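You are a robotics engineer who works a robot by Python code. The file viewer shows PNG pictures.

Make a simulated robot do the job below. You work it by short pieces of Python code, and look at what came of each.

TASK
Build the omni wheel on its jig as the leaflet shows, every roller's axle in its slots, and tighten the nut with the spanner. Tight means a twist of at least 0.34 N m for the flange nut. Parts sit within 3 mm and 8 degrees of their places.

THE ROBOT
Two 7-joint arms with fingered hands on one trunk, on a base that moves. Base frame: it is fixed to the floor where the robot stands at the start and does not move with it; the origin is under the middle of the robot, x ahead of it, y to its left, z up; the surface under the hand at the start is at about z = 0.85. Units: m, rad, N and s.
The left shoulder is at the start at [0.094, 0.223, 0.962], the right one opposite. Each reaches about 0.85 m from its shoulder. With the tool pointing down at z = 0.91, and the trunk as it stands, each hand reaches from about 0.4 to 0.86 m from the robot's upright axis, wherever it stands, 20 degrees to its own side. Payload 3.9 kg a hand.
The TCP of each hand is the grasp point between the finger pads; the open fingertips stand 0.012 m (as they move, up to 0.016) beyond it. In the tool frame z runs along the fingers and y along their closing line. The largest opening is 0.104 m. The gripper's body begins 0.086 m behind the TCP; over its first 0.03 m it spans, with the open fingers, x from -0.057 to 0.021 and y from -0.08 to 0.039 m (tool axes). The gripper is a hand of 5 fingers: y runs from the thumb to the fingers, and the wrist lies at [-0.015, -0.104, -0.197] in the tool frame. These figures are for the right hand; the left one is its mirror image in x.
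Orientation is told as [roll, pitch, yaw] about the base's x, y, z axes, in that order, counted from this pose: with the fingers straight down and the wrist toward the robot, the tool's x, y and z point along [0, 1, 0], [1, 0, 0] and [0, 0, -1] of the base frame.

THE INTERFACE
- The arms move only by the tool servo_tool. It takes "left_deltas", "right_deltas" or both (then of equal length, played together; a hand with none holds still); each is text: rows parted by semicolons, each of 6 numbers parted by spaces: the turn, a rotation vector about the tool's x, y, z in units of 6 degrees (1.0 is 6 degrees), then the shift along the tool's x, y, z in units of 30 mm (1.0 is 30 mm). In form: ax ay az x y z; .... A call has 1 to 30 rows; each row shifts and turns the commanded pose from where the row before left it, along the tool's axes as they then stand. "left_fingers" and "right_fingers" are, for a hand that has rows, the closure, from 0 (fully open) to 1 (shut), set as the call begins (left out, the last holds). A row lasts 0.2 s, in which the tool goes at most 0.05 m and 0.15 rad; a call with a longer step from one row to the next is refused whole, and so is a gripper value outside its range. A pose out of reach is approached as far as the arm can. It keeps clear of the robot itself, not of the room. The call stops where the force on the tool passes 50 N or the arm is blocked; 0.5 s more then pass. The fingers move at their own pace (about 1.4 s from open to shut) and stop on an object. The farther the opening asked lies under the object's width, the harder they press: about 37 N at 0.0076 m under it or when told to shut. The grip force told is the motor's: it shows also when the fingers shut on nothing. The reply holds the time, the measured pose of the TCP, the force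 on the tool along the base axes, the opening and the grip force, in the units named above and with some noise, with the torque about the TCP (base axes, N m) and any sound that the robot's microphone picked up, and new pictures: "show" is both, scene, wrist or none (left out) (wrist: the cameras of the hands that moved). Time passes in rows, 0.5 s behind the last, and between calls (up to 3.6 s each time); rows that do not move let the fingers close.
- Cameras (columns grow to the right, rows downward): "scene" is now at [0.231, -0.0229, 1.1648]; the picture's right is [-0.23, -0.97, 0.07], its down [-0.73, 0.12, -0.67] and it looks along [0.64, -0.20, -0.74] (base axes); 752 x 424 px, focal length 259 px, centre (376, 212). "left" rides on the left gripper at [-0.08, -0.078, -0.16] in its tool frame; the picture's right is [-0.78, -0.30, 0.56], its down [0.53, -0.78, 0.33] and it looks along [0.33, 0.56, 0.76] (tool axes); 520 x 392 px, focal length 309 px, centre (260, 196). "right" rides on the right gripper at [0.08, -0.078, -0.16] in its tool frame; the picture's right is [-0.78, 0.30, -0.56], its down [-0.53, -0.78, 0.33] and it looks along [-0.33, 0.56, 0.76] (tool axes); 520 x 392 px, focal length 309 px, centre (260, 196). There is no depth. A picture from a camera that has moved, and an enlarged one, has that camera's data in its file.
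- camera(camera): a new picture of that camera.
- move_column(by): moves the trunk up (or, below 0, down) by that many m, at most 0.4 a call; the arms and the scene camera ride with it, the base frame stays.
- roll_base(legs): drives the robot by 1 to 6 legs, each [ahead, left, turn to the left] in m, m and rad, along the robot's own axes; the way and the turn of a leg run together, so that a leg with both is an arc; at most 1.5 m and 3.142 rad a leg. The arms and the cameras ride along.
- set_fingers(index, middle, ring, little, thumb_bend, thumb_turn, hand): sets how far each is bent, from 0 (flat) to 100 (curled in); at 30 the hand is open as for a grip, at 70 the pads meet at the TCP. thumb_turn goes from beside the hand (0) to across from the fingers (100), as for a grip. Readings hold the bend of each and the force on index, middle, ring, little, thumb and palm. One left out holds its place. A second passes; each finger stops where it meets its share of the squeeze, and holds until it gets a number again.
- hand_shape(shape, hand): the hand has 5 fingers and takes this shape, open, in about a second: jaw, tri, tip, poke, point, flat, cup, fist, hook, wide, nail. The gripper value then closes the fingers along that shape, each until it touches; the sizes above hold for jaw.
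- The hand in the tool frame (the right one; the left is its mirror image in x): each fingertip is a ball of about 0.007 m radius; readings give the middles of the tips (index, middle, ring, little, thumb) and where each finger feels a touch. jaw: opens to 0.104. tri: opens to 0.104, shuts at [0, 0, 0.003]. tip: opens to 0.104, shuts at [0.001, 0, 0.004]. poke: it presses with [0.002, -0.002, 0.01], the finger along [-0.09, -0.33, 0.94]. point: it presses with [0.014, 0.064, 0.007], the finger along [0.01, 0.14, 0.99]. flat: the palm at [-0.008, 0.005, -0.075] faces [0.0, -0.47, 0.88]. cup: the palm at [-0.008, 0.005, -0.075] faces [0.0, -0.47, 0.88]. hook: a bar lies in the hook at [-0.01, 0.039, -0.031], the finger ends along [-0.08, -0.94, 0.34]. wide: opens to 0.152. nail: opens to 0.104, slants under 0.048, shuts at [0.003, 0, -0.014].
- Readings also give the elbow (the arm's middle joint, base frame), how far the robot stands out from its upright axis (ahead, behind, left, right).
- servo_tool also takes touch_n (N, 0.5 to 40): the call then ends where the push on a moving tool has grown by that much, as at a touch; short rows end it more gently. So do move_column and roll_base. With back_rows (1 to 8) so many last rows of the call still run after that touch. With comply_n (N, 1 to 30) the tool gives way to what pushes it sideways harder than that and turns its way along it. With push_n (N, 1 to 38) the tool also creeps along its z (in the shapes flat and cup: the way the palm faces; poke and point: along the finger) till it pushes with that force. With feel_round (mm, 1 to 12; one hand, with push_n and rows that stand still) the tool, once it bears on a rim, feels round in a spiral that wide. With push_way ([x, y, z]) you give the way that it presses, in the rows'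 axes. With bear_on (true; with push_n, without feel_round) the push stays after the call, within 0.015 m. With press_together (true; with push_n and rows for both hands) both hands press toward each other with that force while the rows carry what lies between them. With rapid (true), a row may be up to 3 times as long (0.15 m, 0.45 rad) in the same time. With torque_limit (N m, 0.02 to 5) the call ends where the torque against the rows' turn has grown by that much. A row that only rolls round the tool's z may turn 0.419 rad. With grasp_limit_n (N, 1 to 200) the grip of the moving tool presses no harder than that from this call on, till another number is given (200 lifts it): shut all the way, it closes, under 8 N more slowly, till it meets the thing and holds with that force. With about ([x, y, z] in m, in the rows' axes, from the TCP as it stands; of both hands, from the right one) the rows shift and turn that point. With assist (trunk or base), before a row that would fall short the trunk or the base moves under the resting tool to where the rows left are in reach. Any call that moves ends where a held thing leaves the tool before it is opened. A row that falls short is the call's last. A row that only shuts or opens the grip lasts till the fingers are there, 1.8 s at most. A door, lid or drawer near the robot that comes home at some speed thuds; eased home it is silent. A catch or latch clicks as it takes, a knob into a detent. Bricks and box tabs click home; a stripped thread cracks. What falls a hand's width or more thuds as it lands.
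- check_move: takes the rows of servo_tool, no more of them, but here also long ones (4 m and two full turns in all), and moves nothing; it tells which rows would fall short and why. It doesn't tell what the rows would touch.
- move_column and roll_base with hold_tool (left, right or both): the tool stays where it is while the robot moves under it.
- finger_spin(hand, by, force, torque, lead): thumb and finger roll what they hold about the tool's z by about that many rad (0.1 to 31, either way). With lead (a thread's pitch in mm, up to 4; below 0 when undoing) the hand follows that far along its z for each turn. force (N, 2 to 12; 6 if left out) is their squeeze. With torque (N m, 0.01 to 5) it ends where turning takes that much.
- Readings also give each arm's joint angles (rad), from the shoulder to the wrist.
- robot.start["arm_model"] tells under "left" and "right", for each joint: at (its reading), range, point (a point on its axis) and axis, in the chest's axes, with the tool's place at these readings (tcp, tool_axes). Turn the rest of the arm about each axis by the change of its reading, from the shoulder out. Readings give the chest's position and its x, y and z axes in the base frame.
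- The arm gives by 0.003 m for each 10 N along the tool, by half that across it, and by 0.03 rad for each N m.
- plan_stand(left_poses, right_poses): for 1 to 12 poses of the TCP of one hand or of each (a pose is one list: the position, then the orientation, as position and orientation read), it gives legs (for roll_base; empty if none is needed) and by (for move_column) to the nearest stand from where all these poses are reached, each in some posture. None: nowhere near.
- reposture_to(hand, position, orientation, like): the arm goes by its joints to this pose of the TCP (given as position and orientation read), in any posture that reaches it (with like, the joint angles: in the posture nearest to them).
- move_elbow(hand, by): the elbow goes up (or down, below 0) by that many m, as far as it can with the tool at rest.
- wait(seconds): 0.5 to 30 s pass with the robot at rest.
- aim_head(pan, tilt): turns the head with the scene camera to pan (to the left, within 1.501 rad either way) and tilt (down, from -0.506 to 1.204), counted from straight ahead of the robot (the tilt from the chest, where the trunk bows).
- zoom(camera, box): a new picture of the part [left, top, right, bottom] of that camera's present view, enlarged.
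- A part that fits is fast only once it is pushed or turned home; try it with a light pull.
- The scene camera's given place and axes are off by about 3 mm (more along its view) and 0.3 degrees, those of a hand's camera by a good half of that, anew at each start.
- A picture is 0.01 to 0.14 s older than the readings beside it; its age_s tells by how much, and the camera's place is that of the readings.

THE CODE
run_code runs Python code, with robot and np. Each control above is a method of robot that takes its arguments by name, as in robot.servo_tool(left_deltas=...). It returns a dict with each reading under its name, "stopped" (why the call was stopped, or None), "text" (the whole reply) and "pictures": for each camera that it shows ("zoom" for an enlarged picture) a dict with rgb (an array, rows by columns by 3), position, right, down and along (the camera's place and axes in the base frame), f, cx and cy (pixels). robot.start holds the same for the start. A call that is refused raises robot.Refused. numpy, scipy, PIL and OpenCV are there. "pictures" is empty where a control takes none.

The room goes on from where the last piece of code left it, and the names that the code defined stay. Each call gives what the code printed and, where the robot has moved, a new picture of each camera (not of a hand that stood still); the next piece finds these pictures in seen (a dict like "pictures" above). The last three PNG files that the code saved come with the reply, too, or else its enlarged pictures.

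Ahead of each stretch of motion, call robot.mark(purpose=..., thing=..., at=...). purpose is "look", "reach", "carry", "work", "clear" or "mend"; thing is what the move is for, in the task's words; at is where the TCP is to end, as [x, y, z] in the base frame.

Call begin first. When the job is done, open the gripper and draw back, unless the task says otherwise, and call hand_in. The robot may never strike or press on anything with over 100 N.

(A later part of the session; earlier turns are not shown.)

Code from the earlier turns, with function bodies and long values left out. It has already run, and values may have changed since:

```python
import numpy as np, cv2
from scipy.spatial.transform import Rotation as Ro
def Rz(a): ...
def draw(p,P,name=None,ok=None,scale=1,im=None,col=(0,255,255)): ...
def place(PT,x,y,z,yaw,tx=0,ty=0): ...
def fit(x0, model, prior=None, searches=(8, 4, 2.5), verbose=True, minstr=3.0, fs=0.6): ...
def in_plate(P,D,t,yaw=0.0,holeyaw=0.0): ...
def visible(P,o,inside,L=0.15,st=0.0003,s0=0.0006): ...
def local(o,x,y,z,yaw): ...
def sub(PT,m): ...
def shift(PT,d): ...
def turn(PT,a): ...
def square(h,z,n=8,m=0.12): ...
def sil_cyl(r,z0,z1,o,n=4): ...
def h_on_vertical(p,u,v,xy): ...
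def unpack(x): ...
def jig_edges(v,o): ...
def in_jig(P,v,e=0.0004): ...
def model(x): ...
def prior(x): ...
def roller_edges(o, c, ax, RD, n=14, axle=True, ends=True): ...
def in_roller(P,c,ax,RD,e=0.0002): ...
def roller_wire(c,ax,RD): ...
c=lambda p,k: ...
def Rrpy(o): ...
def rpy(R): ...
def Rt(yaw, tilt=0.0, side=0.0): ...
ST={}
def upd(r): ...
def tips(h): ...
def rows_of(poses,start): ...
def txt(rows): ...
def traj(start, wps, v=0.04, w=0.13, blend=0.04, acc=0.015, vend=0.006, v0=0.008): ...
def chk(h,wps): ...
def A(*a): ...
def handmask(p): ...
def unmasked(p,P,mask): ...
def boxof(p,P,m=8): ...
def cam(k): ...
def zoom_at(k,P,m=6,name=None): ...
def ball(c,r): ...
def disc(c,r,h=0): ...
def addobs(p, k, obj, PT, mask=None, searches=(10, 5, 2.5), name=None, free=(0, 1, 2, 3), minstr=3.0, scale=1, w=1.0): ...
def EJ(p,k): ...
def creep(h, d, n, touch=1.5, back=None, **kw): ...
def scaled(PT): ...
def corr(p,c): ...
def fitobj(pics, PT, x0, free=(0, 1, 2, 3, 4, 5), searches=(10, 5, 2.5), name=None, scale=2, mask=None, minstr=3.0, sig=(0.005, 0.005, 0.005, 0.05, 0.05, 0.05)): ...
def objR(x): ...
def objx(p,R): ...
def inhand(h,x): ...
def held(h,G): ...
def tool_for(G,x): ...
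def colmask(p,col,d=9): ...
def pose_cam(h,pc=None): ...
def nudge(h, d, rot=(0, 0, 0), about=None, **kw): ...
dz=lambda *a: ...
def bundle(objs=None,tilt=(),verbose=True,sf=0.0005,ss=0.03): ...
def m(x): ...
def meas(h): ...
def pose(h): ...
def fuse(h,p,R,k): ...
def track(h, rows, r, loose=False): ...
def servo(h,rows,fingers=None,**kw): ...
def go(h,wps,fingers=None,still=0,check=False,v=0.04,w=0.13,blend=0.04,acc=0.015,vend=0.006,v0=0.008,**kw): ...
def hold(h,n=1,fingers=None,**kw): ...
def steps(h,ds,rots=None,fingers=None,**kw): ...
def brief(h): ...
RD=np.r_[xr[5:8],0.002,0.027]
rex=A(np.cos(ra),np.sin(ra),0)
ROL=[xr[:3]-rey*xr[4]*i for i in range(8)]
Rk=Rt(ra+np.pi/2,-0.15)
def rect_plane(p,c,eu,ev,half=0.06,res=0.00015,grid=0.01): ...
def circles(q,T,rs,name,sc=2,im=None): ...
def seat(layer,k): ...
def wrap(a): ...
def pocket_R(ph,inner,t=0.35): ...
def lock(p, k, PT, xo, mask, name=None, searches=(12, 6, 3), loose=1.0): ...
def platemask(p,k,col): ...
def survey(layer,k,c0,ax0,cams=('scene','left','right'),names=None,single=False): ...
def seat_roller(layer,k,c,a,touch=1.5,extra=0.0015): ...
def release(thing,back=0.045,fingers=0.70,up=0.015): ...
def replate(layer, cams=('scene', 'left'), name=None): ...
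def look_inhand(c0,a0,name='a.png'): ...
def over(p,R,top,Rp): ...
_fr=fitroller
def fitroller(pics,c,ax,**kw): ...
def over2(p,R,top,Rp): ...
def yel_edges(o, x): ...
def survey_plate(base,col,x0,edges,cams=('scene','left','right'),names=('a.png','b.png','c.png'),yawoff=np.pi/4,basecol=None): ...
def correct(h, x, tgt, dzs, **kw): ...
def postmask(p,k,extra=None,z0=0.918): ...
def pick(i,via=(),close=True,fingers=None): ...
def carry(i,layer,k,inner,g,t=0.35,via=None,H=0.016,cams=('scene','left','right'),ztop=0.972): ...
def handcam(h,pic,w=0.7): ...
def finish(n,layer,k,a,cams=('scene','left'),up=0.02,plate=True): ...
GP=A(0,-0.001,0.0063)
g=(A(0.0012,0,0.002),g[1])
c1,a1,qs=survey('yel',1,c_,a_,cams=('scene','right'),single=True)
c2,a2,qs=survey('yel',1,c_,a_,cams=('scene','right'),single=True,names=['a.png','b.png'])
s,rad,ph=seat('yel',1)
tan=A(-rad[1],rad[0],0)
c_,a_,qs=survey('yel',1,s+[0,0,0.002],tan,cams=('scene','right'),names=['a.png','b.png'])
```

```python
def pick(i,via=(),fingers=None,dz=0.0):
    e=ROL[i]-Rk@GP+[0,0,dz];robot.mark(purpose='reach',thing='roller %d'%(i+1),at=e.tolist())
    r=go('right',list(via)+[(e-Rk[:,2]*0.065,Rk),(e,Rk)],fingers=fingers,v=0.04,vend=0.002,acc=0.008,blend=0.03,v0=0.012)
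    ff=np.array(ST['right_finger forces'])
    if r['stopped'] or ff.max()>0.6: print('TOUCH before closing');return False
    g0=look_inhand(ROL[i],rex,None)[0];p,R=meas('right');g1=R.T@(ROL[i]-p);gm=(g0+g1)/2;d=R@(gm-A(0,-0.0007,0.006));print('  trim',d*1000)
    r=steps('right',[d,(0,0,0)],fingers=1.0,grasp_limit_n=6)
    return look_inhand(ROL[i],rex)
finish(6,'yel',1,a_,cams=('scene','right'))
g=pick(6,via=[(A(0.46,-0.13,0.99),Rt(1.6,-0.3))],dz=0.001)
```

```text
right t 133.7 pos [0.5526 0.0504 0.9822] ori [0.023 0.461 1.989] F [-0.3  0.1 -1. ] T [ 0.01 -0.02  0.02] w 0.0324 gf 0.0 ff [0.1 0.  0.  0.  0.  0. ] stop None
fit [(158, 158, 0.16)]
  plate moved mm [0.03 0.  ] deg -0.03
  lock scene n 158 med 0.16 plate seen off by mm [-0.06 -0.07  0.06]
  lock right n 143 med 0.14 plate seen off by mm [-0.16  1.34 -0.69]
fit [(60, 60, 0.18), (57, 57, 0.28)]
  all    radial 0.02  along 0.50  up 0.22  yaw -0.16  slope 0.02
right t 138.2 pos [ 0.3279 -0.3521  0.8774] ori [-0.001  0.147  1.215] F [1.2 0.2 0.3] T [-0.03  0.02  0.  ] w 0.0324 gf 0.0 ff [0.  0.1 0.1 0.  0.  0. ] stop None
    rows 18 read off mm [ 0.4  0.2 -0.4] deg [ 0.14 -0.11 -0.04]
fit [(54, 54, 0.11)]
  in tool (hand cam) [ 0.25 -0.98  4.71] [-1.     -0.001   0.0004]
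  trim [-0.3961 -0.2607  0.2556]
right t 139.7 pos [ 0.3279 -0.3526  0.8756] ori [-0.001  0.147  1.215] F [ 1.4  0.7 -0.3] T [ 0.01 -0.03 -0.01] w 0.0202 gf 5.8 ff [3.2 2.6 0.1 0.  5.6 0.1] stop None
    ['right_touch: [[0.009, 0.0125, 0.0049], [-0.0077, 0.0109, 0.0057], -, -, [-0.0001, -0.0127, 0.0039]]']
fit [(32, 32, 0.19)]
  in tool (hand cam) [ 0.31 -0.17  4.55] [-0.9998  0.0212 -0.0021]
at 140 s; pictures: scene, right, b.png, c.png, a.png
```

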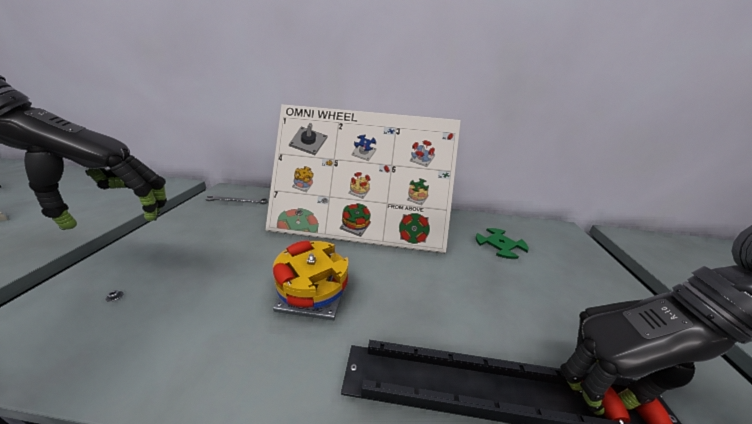

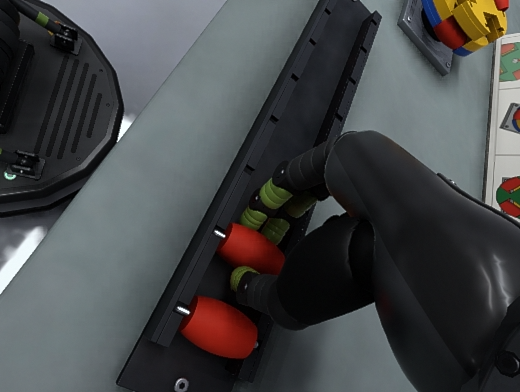

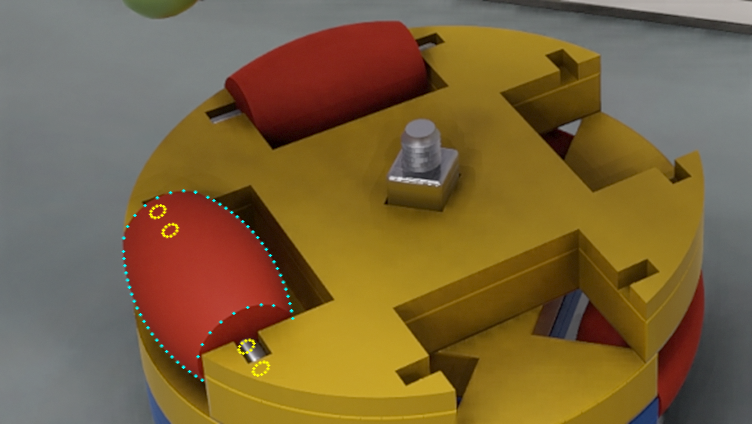

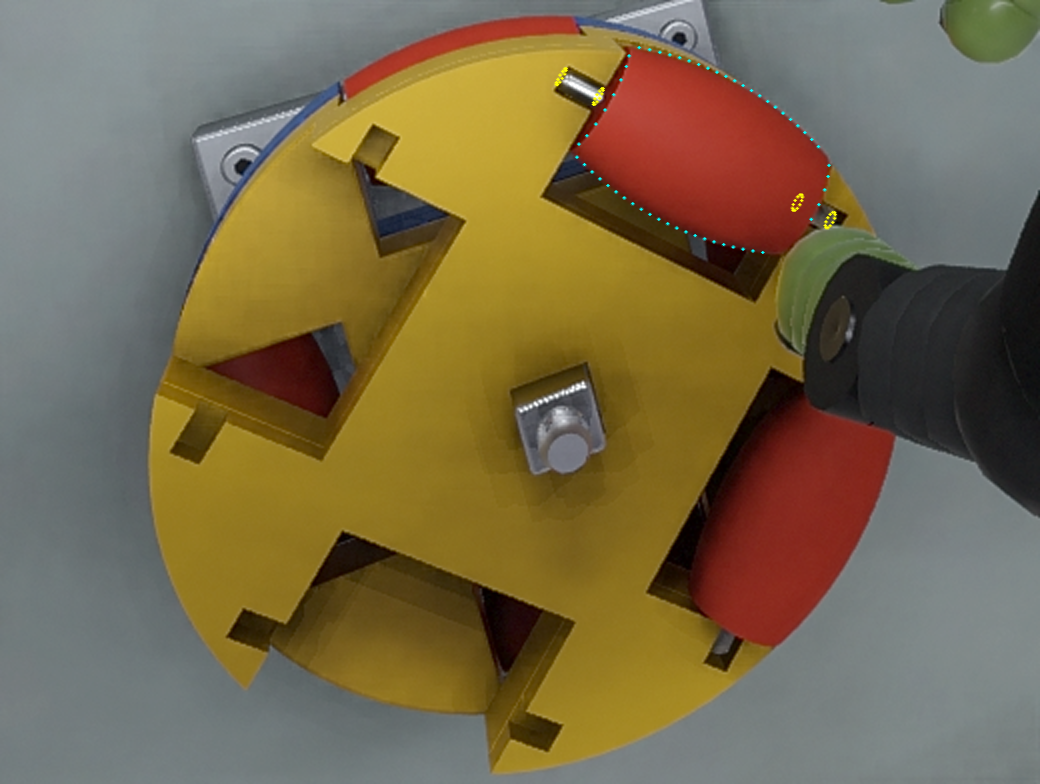

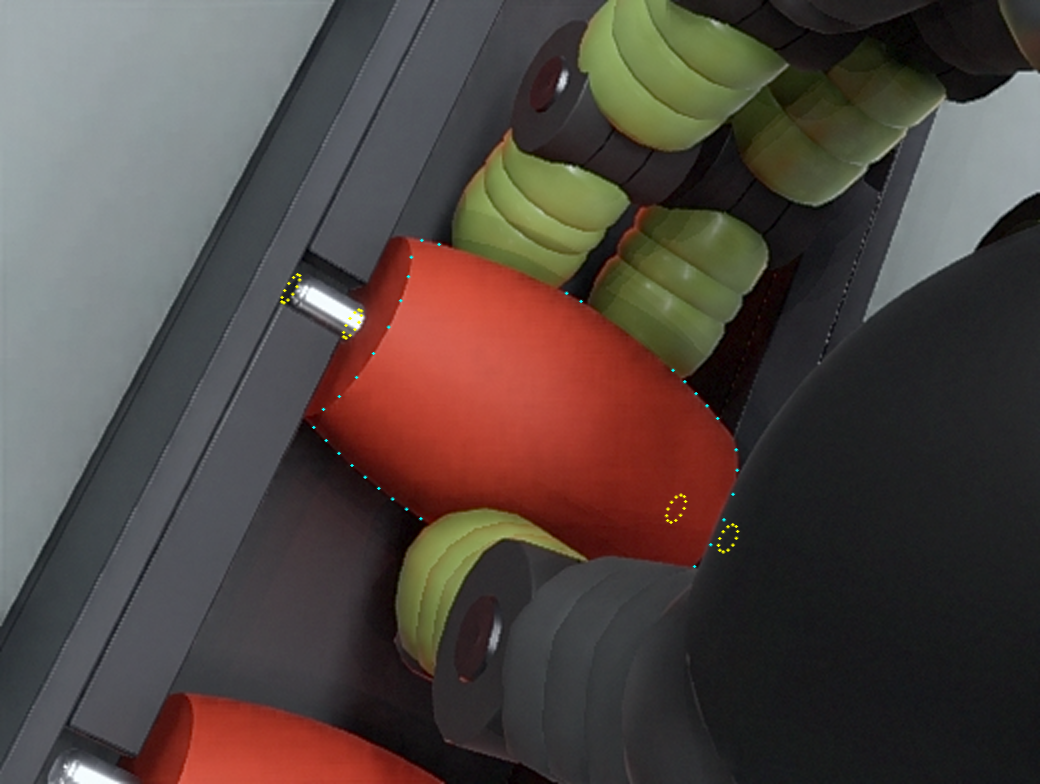

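```python
g=(A(0.0002,0,0.005),g[1])
c_,a_=carry(6,'yel',3,'fingers',g,t=0.41,via=over2,ztop=0.968)
print(ST['right_elbow'])
```

```text
right t 143.6 pos [ 0.6023 -0.0559  0.9372] ori [ 0.007 -0.411  1.986] F [-0.4 -0.2  0.1] T [-0.01 -0.01 -0.02] w 0.02 gf 5.9 ff [3.1 2.4 0.  0.  5.6 0.1] stop None
    ['right_touch: [[0.0088, 0.0108, 0.005], [-0.0072, 0.0107, 0.0048], -, -, [0.0006, -0.0136, 0.0039]]']
    rows 17 read off mm [ 0.6  2.7 -0.4] deg [ 0.07 -0.01  0.12]
  lock scene n 134 med 0.14 plate seen off by mm [-0.04  0.06  0.03]
  lock left n 117 med 0.22 plate seen off by mm [-0.08  0.06 -0.33]
  lock right n 85 med 0.08 plate seen off by mm [-1.01  0.22  0.63]
fit [(29, 29, 0.16)]
  scene  radial 0.62  along 2.02  up 14.86  yaw 0.14  slope 0.00
fit [(38, 39, 0.1)]
  left   radial 1.17  along 1.60  up 14.86  yaw -0.04  slope -0.05
fit [(38, 39, 0.13)]
  right  radial 0.13  along 1.82  up 14.88  yaw 0.09  slope 0.15
fit [(28, 28, 0.24), (38, 39, 0.34), (37, 39, 0.18)]
  all    radial 0.55  along 1.67  up 15.20  yaw -0.15  slope 0.04
  in tool [-1.15 -1.48  5.47] [-0.9999  0.0155 -0.0017]
[0.4038, -0.3034, 1.0075]
at 144 s; pictures: scene, right, a.png, b.png, c.png
```

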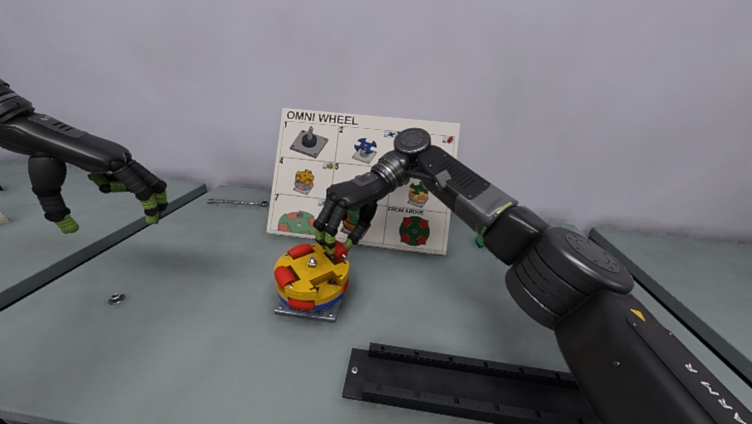

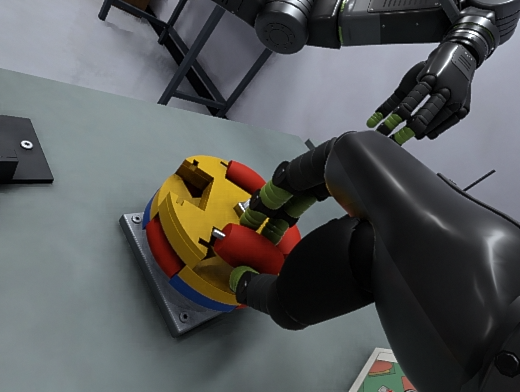

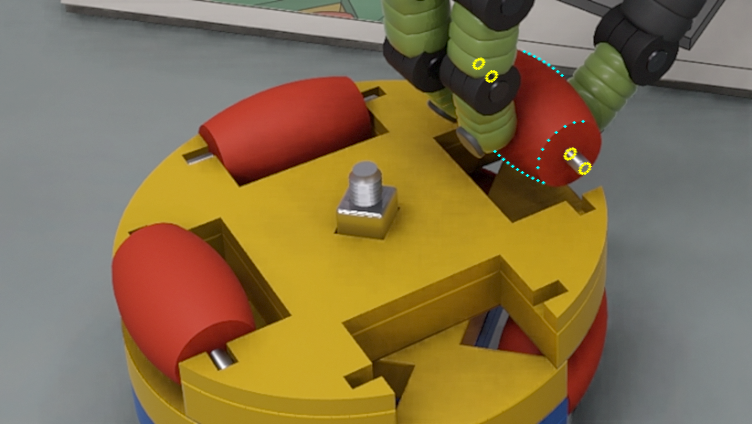

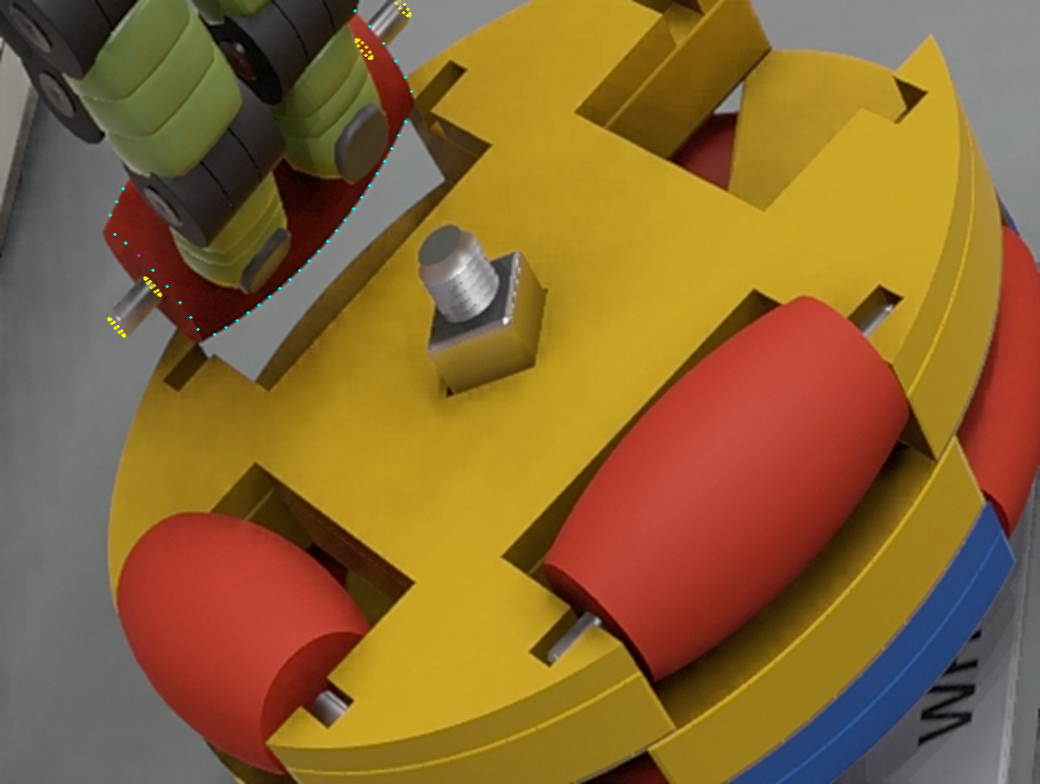

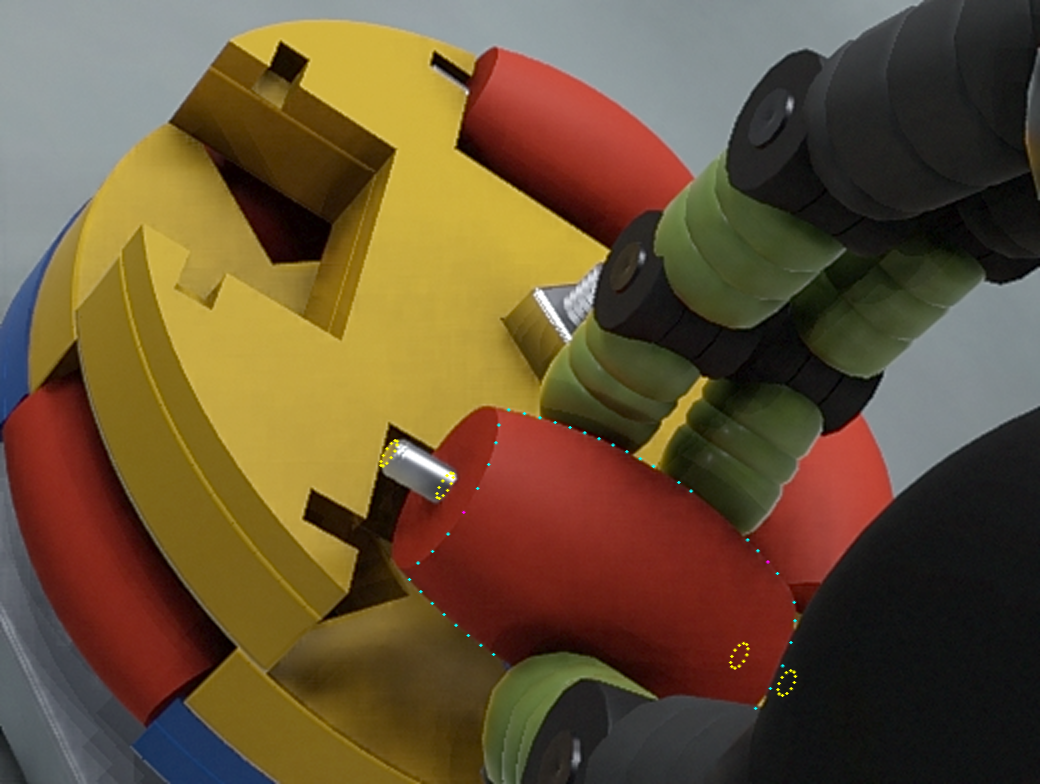

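```python
p,R=pose('right')
r=seat_roller('yel',3,c_+R[:,0]*0.0004,a_)
s,rad,ph=seat('yel',3);tan=A(-rad[1],rad[0],0)
c_,a_,qs=survey('yel',3,s+[0,0,0.0015],tan,names=['a.png','b.png','c.png'])
```

```text
right t 145.1 pos [ 0.6008 -0.0553  0.9318] ori [ 0.007 -0.411  1.986] F [ 0.4 -0.1  0. ] T [0.   0.   0.01] w 0.0202 gf 5.9 ff [3.  2.5 0.  0.  5.7 0. ] stop stopped in row 5 (right hand): the force on the tool changed by as much as was asked; the commanded pose now lies on the row's line, as far along as the tool got
    ['right_touch: [[0.0079, 0.012, 0.0053], [-0.007, 0.0116, 0.0039], -, -, [0.0011, -0.0132, 0.0042]]']
  planned drop 16.698389892893907 read 5.709725431247259
  lock scene n 127 med 0.15 plate seen off by mm [-0.08 -0.1  -0.06]
  lock left n 114 med 0.26 plate seen off by mm [-0.14  0.02 -0.26]
  lock right n 83 med 0.08 plate seen off by mm [-0.37  1.8   1.11]
fit [(18, 38, 0.48), (12, 17, 0.58), (5, 31, 1.08)]
  all    radial -1.68  along -0.45  up 0.80  yaw -1.55  slope -0.03
at 145 s; pictures: scene, right, a.png, b.png, c.png
```

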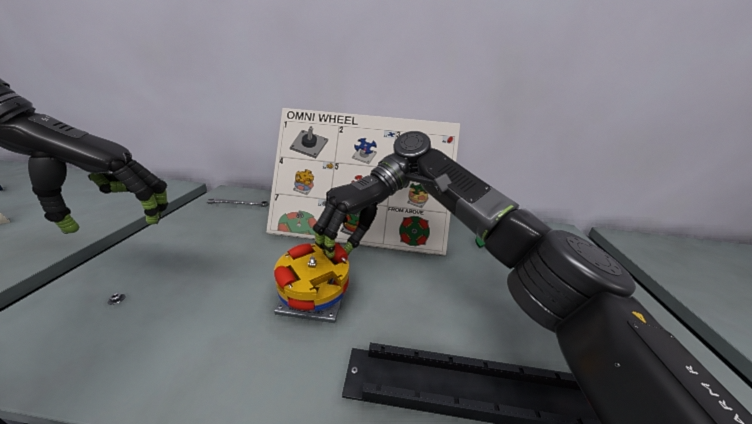

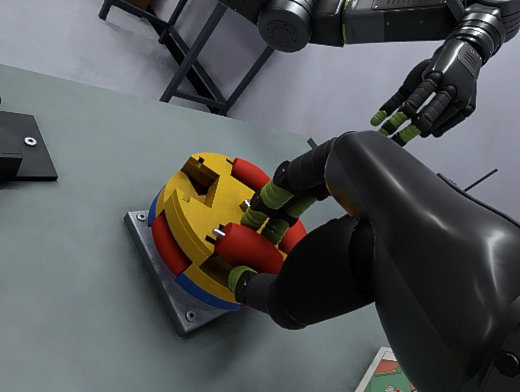

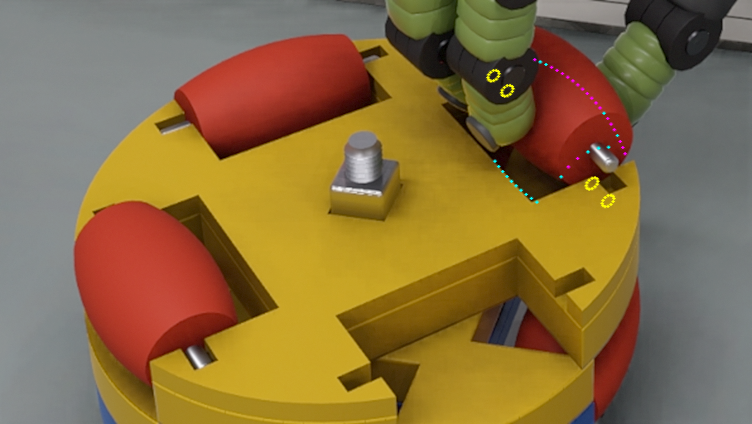

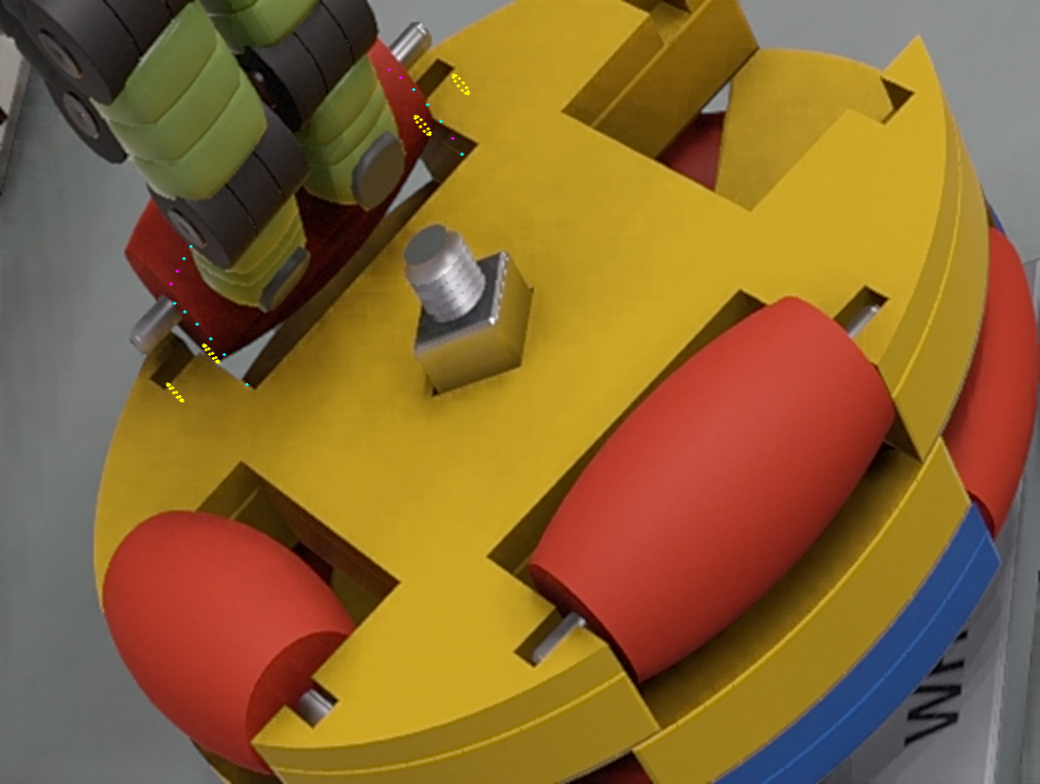

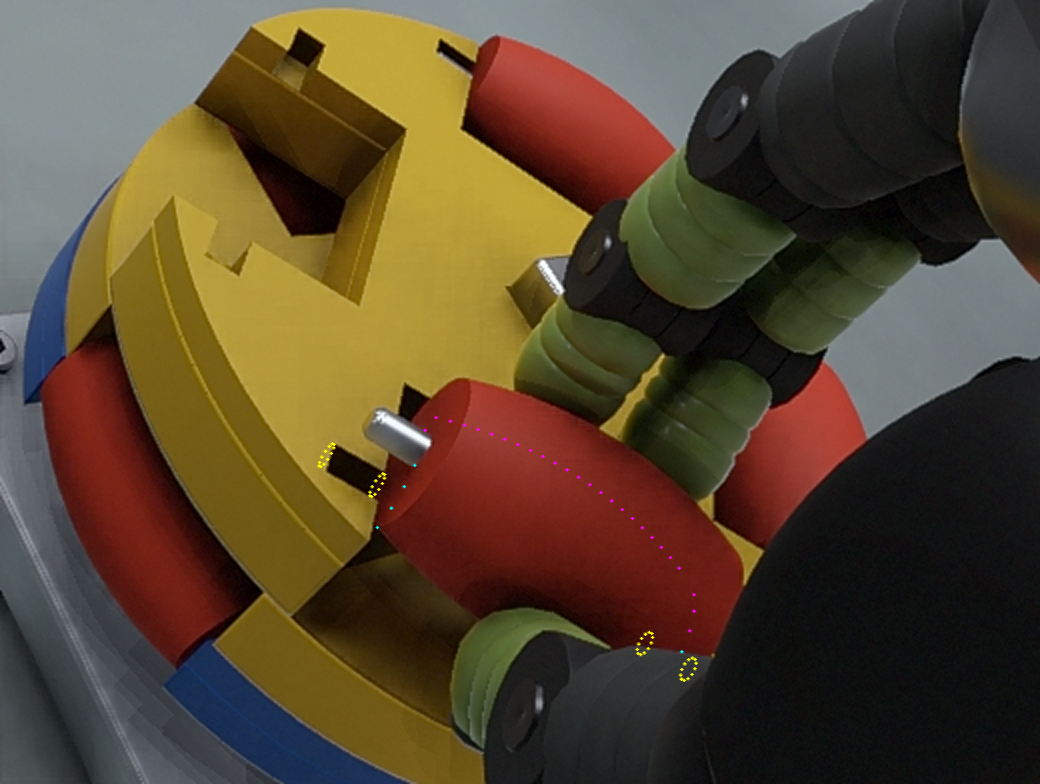

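```python
c_,a_,qs=survey('yel',3,s+[0,0,0.0095],tan,names=['a.png','b.png','c.png'],single=True)
```

```text
lock scene n 127 med 0.18 plate seen off by mm [-0.36 -0.17  0.16]
  lock left n 115 med 0.26 plate seen off by mm [-0.15  0.05 -0.24]
  lock right n 84 med 0.09 plate seen off by mm [-0.38  1.83  1.08]
fit [(30, 30, 0.13)]
  scene  radial -0.31  along 0.52  up 9.12  yaw -1.29  slope 0.06
fit [(26, 29, 0.15)]
  left   radial -0.85  along -0.05  up 9.91  yaw -0.62  slope -0.02
fit [(36, 37, 0.24)]
  right  radial -1.14  along -0.01  up 9.11  yaw -1.28  slope -0.10
fit [(30, 30, 0.26), (24, 28, 0.43), (36, 37, 0.25)]
  all    radial -0.53  along -0.18  up 9.57  yaw -1.65  slope -0.20
at 145 s; pictures: a.png, b.png, c.png
```

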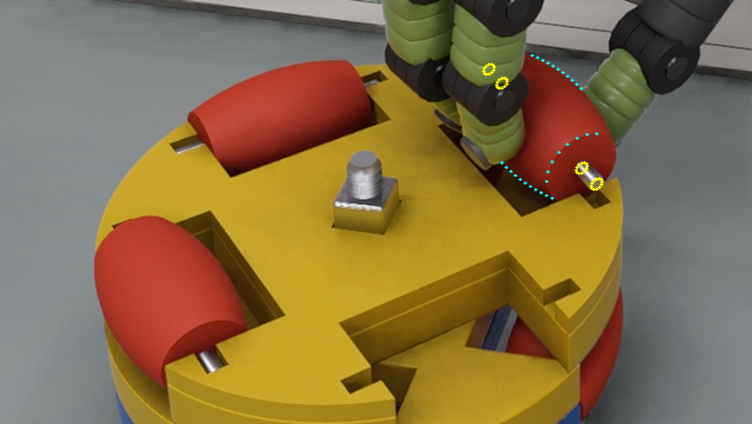

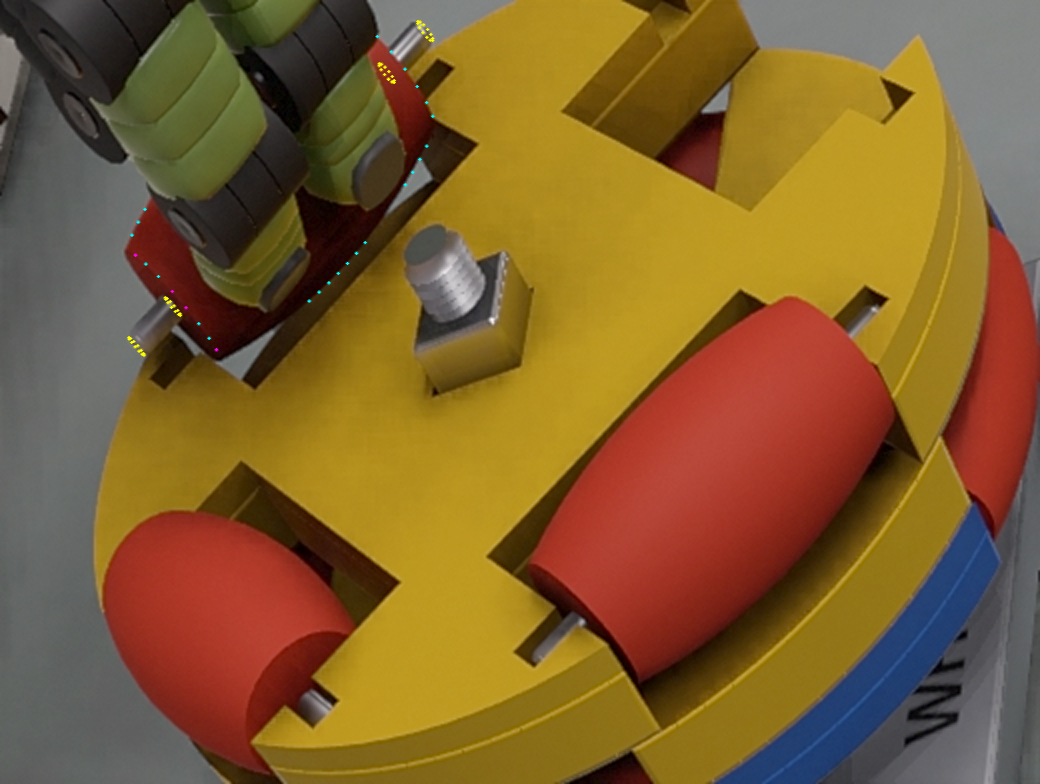

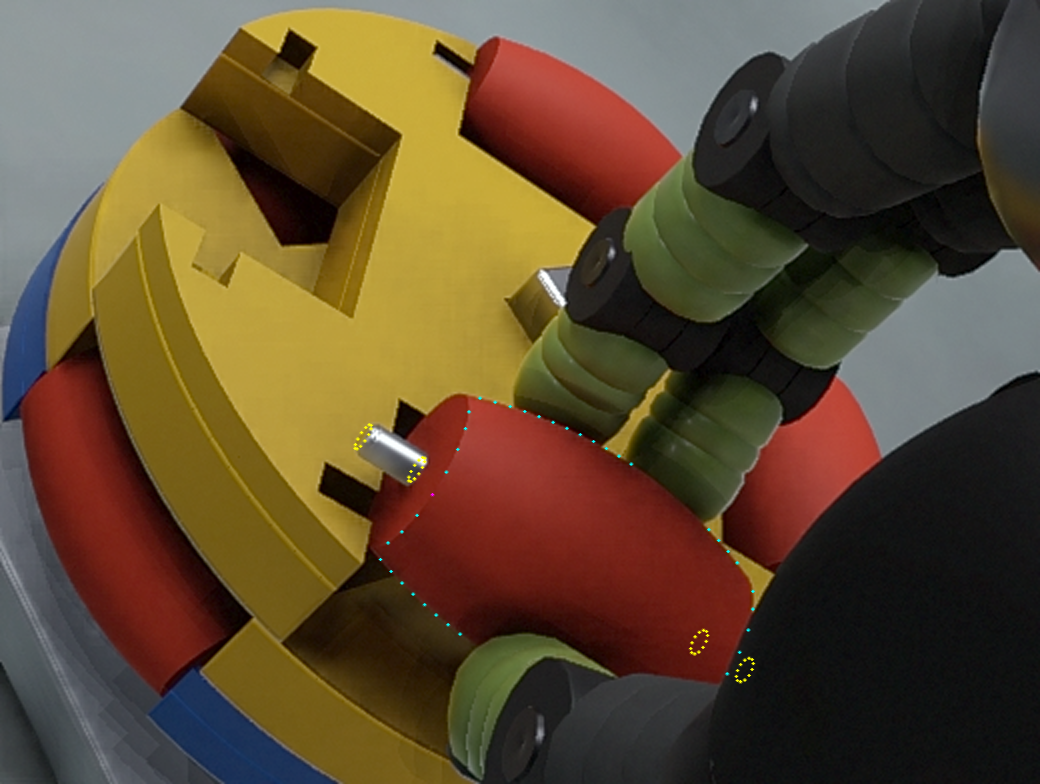

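```python
cc=s+rad*(-0.0006)+tan*0.0+[0,0,0.0095];aa=Rz(np.radians(-1.3))@tan
r=seat_roller('yel',3,cc,aa,touch=2.0)
c_,a_,qs=survey('yel',3,s+[0,0,max(0.0015,0.0095-(0.9318-meas('right')[0][2]))],tan,names=['a.png','b.png','c.png'])
```

```text
right t 146.8 pos [ 0.6009 -0.0571  0.9238] ori [ 0.012 -0.41   2.009] F [-0.7  0.1  0.2] T [0.03 0.01 0.  ] w 0.0201 gf 5.9 ff [3.7 2.6 0.  0.  5.7 0. ] stop stopped in row 6 (right hand): the force on the tool changed by as much as was asked; the commanded pose now lies on the row's line, as far along as the tool got
    ['right_touch: [[0.0083, 0.0113, 0.0043], [-0.0066, 0.0108, 0.0044], -, -, [0.0, -0.0148, 0.0037]]']
  planned drop 10.999999999999952 read 8.000000000000007
  lock scene n 123 med 0.13 plate seen off by mm [ 0.11 -0.14 -0.15]
  lock left n 108 med 0.21 plate seen off by mm [-0.13 -0.21 -0.31]
  lock right n 75 med 0.13 plate seen off by mm [-0.51  1.04 -0.55]
fit [(19, 19, 0.57), (19, 21, 0.93), (37, 38, 0.73)]
  all    radial 0.28  along 0.38  up 3.58  yaw 1.63  slope -0.65
at 147 s; pictures: scene, right, a.png, b.png, c.png
```

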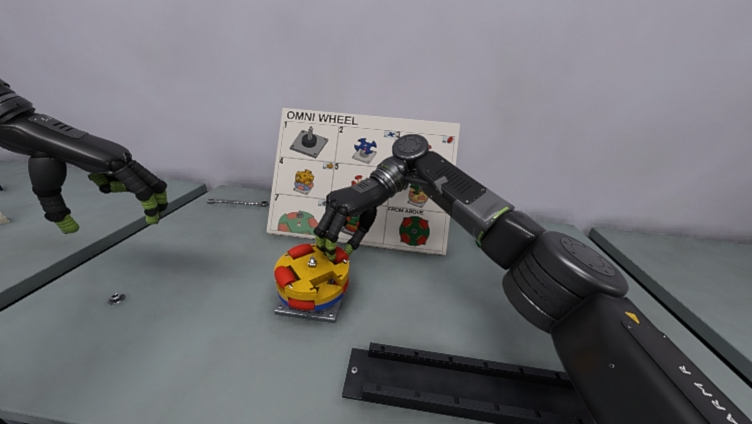

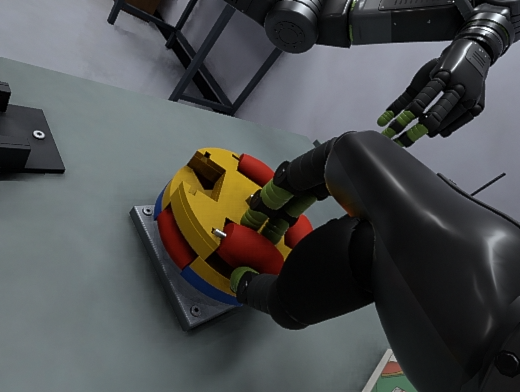

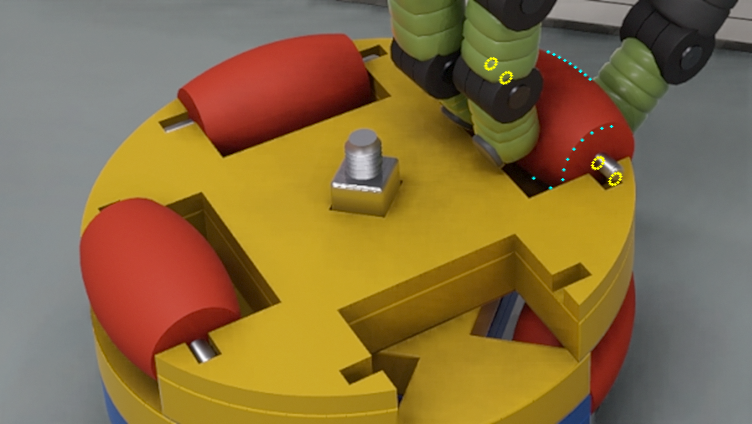

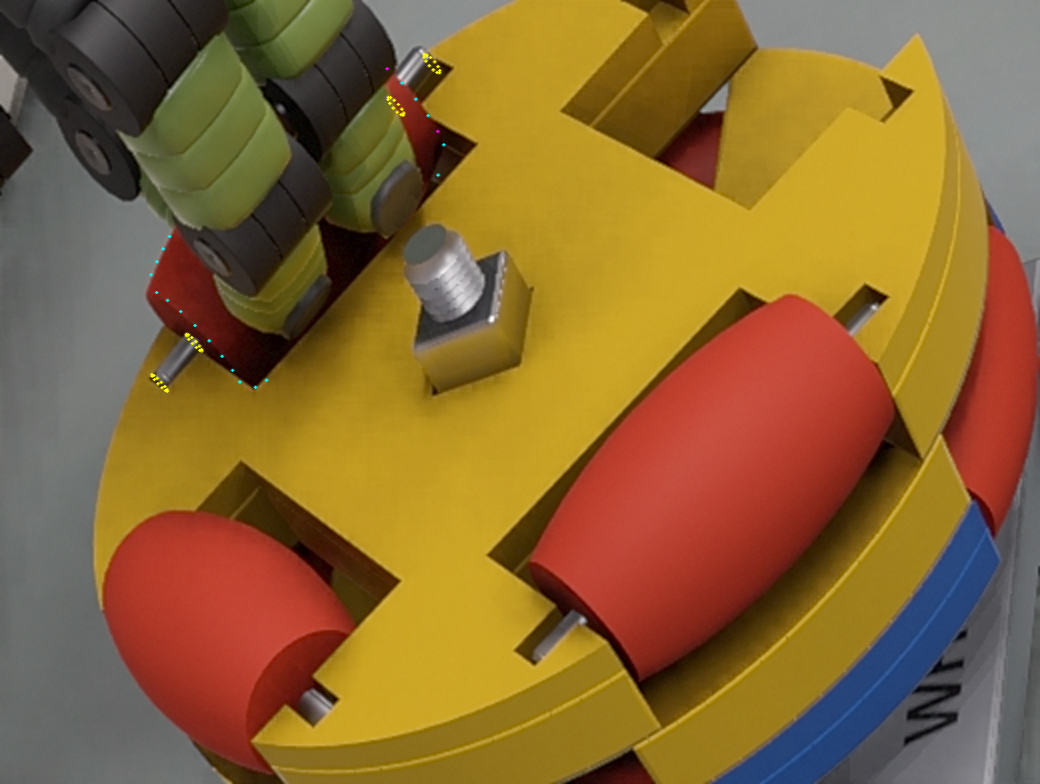

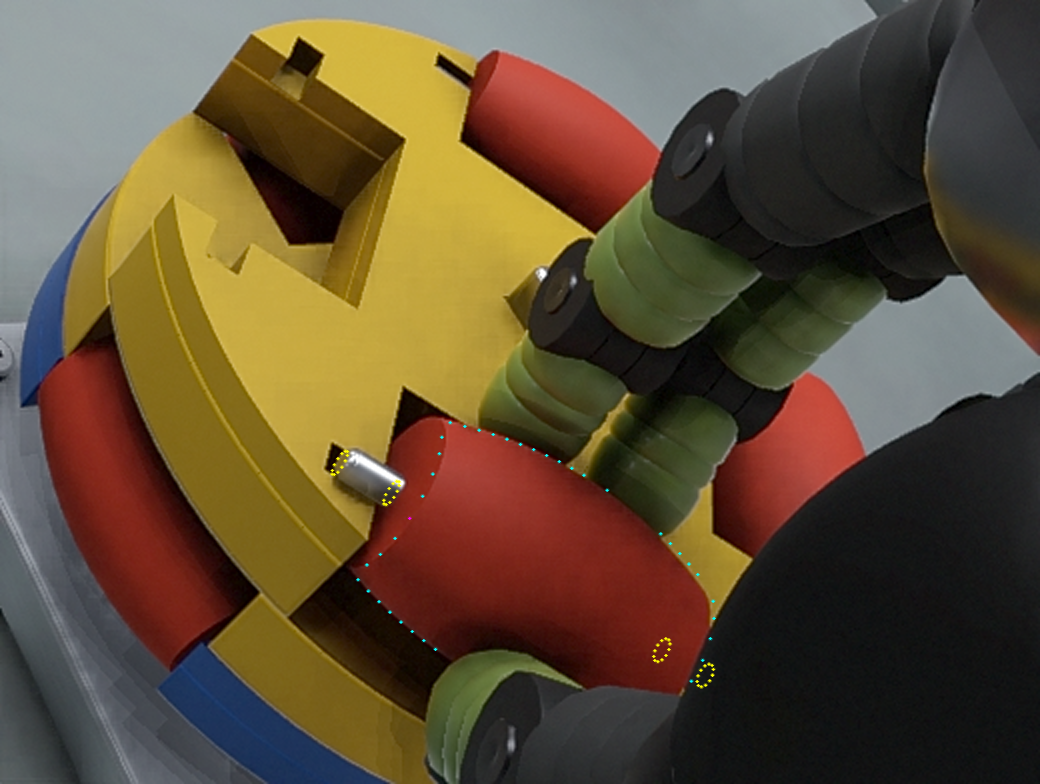

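```python
RD[3]=0.002
ms=[postmask(q,'raw') for q in qs]
c3,a3=_fr(qs,c_,a_,masks=ms,searches=(8,4,2.5),names=['a.png','b.png','c.png'],sig=(0.004,0.004,0.004,0.1,0.1))
def rep(c,a):
    if a@tan<0: a=-a
    d=(c-s)*1000;print('radial %.2f  along %.2f  up %.2f  yaw %.2f  slope %.2f'%(d@rad,d@tan,d[2],np.degrees(np.arctan2(-a@rad,a@tan)),np.degrees(np.arcsin(a[2]))))
    for sg in (1,-1): e=(c+sg*0.024*a-s)*1000;print('   end',sg,'radial %.2f up %.2f'%(e@rad,e[2]))
rep(c3,a3)
```

```text
fit [(18, 18, 0.2), (19, 19, 0.32), (37, 39, 0.15)]
radial 0.55  along 0.18  up 3.59  yaw 2.01  slope -2.72
   end 1 radial -0.30 up 2.45
   end -1 radial 1.39 up 4.73
at 147 s; pictures: a.png, b.png, c.png
```

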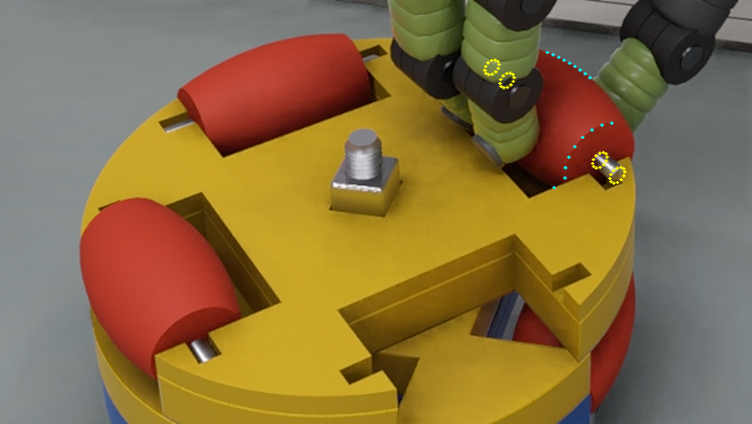

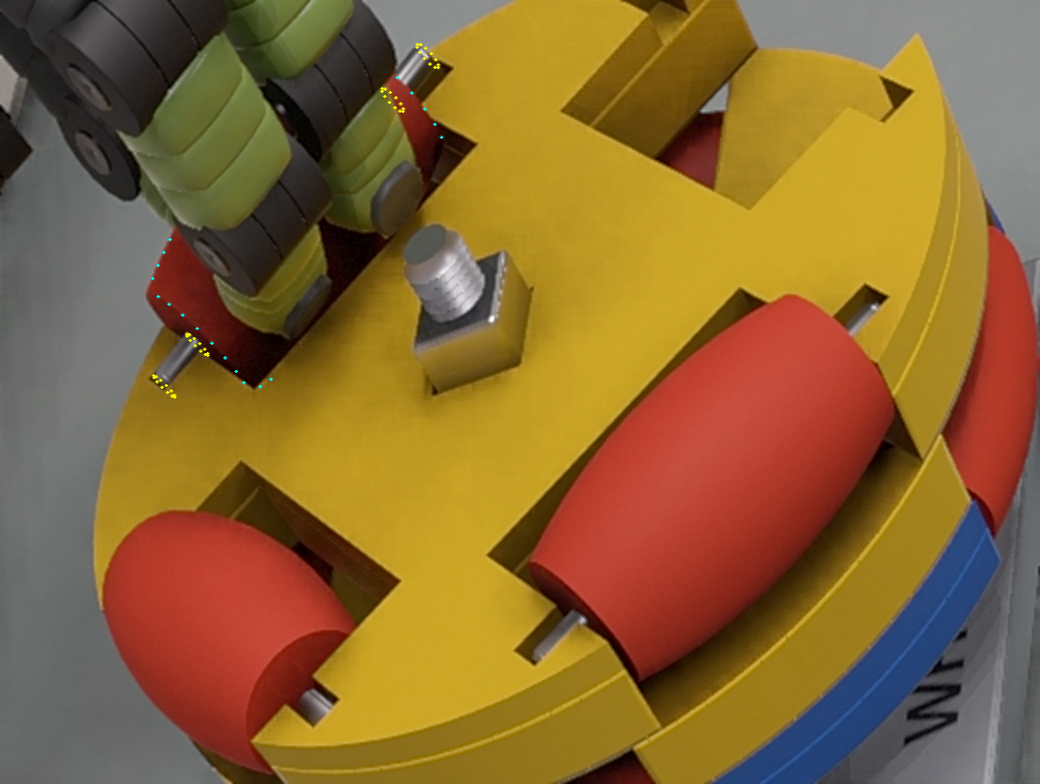

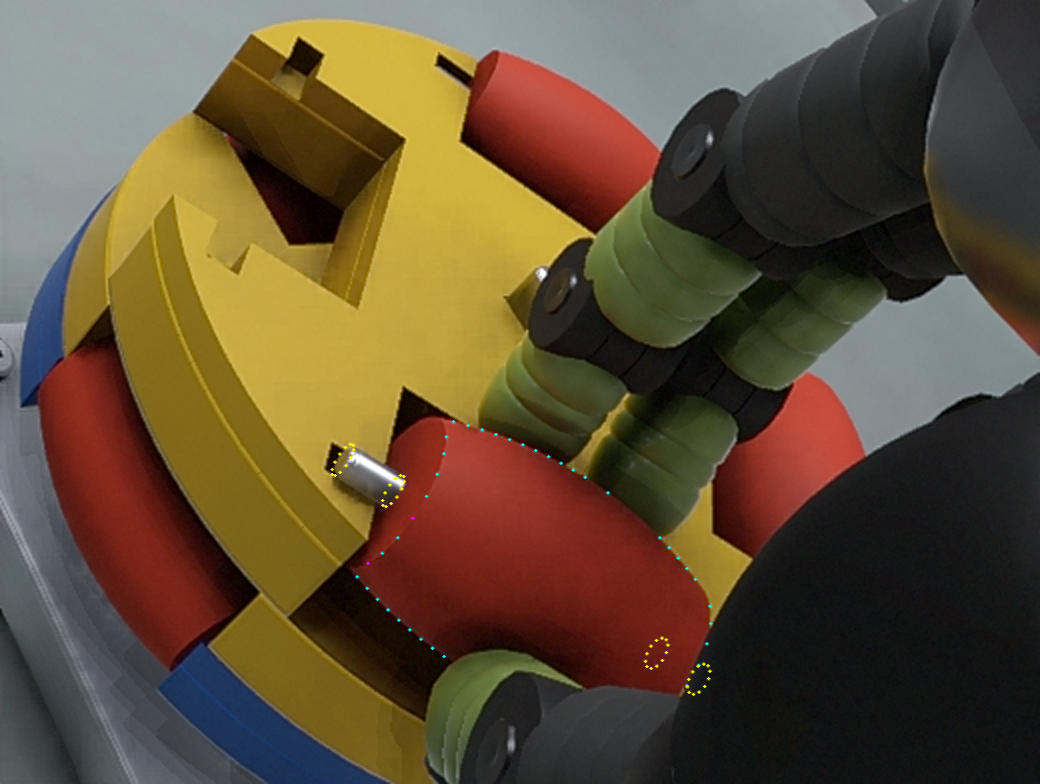

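```python
robot.mark(purpose='mend',thing='roller 7',at=(pose('right')[0]+[0,0,-0.002]).tolist())
p,R=pose('right');a3=a3 if a3@tan>0 else -a3
rv=np.cross(a3,tan)*0.85;M=Ro.from_rotvec(rv).as_matrix();lat=-rad*0.0006+(M@(p-c3)-(p-c3))
r=steps('right',[lat,(0,0,0)]+dz(1,1,0.8,0.8),rots=[rv],touch_n=2.0)
c_,a_,qs=survey('yel',3,s+[0,0,0.002],tan)
ms=[postmask(q,'raw') for q in qs]
c3,a3=_fr(qs,c_,a_,masks=ms,searches=(8,4,2.5),names=['a.png','b.png','c.png'],sig=(0.004,0.004,0.004,0.1,0.1));rep(c3,a3)
```

```text
right t 148.6 pos [ 0.6012 -0.0564  0.9242] ori [-0.039 -0.413  2.004] F [-0.3  0.4  1.2] T [0. 0. 0.] w 0.0201 gf 5.7 ff [4.  2.7 0.1 0.  5.5 0. ] stop stopped in row 6 (right hand): the force on the tool changed by as much as was asked; the commanded pose now lies on the row's line, as far along as the tool got
    ['right_touch: [[0.0099, 0.013, 0.0067], [-0.0067, 0.0109, 0.0043], -, -, [0.0001, -0.0138, 0.0037]]']
  lock scene n 122 med 0.13 plate seen off by mm [-0.15 -0.23  0.01]
  lock left n 109 med 0.20 plate seen off by mm [-0.15 -0.08 -0.23]
  lock right n 82 med 0.13 plate seen off by mm [-0.07  1.04  0.29]
fit [(18, 18, 0.72), (17, 20, 1.07), (37, 37, 0.6)]
  all    radial 0.11  along 0.03  up 2.38  yaw 0.04  slope 0.64
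fit [(17, 17, 0.14), (18, 18, 0.35), (36, 37, 0.12)]
radial -0.16  along 0.34  up 2.40  yaw 0.05  slope 2.43
   end 1 radial -0.19 up 3.42
   end -1 radial -0.14 up 1.39
at 149 s; pictures: scene, a.png, b.png, c.png
```

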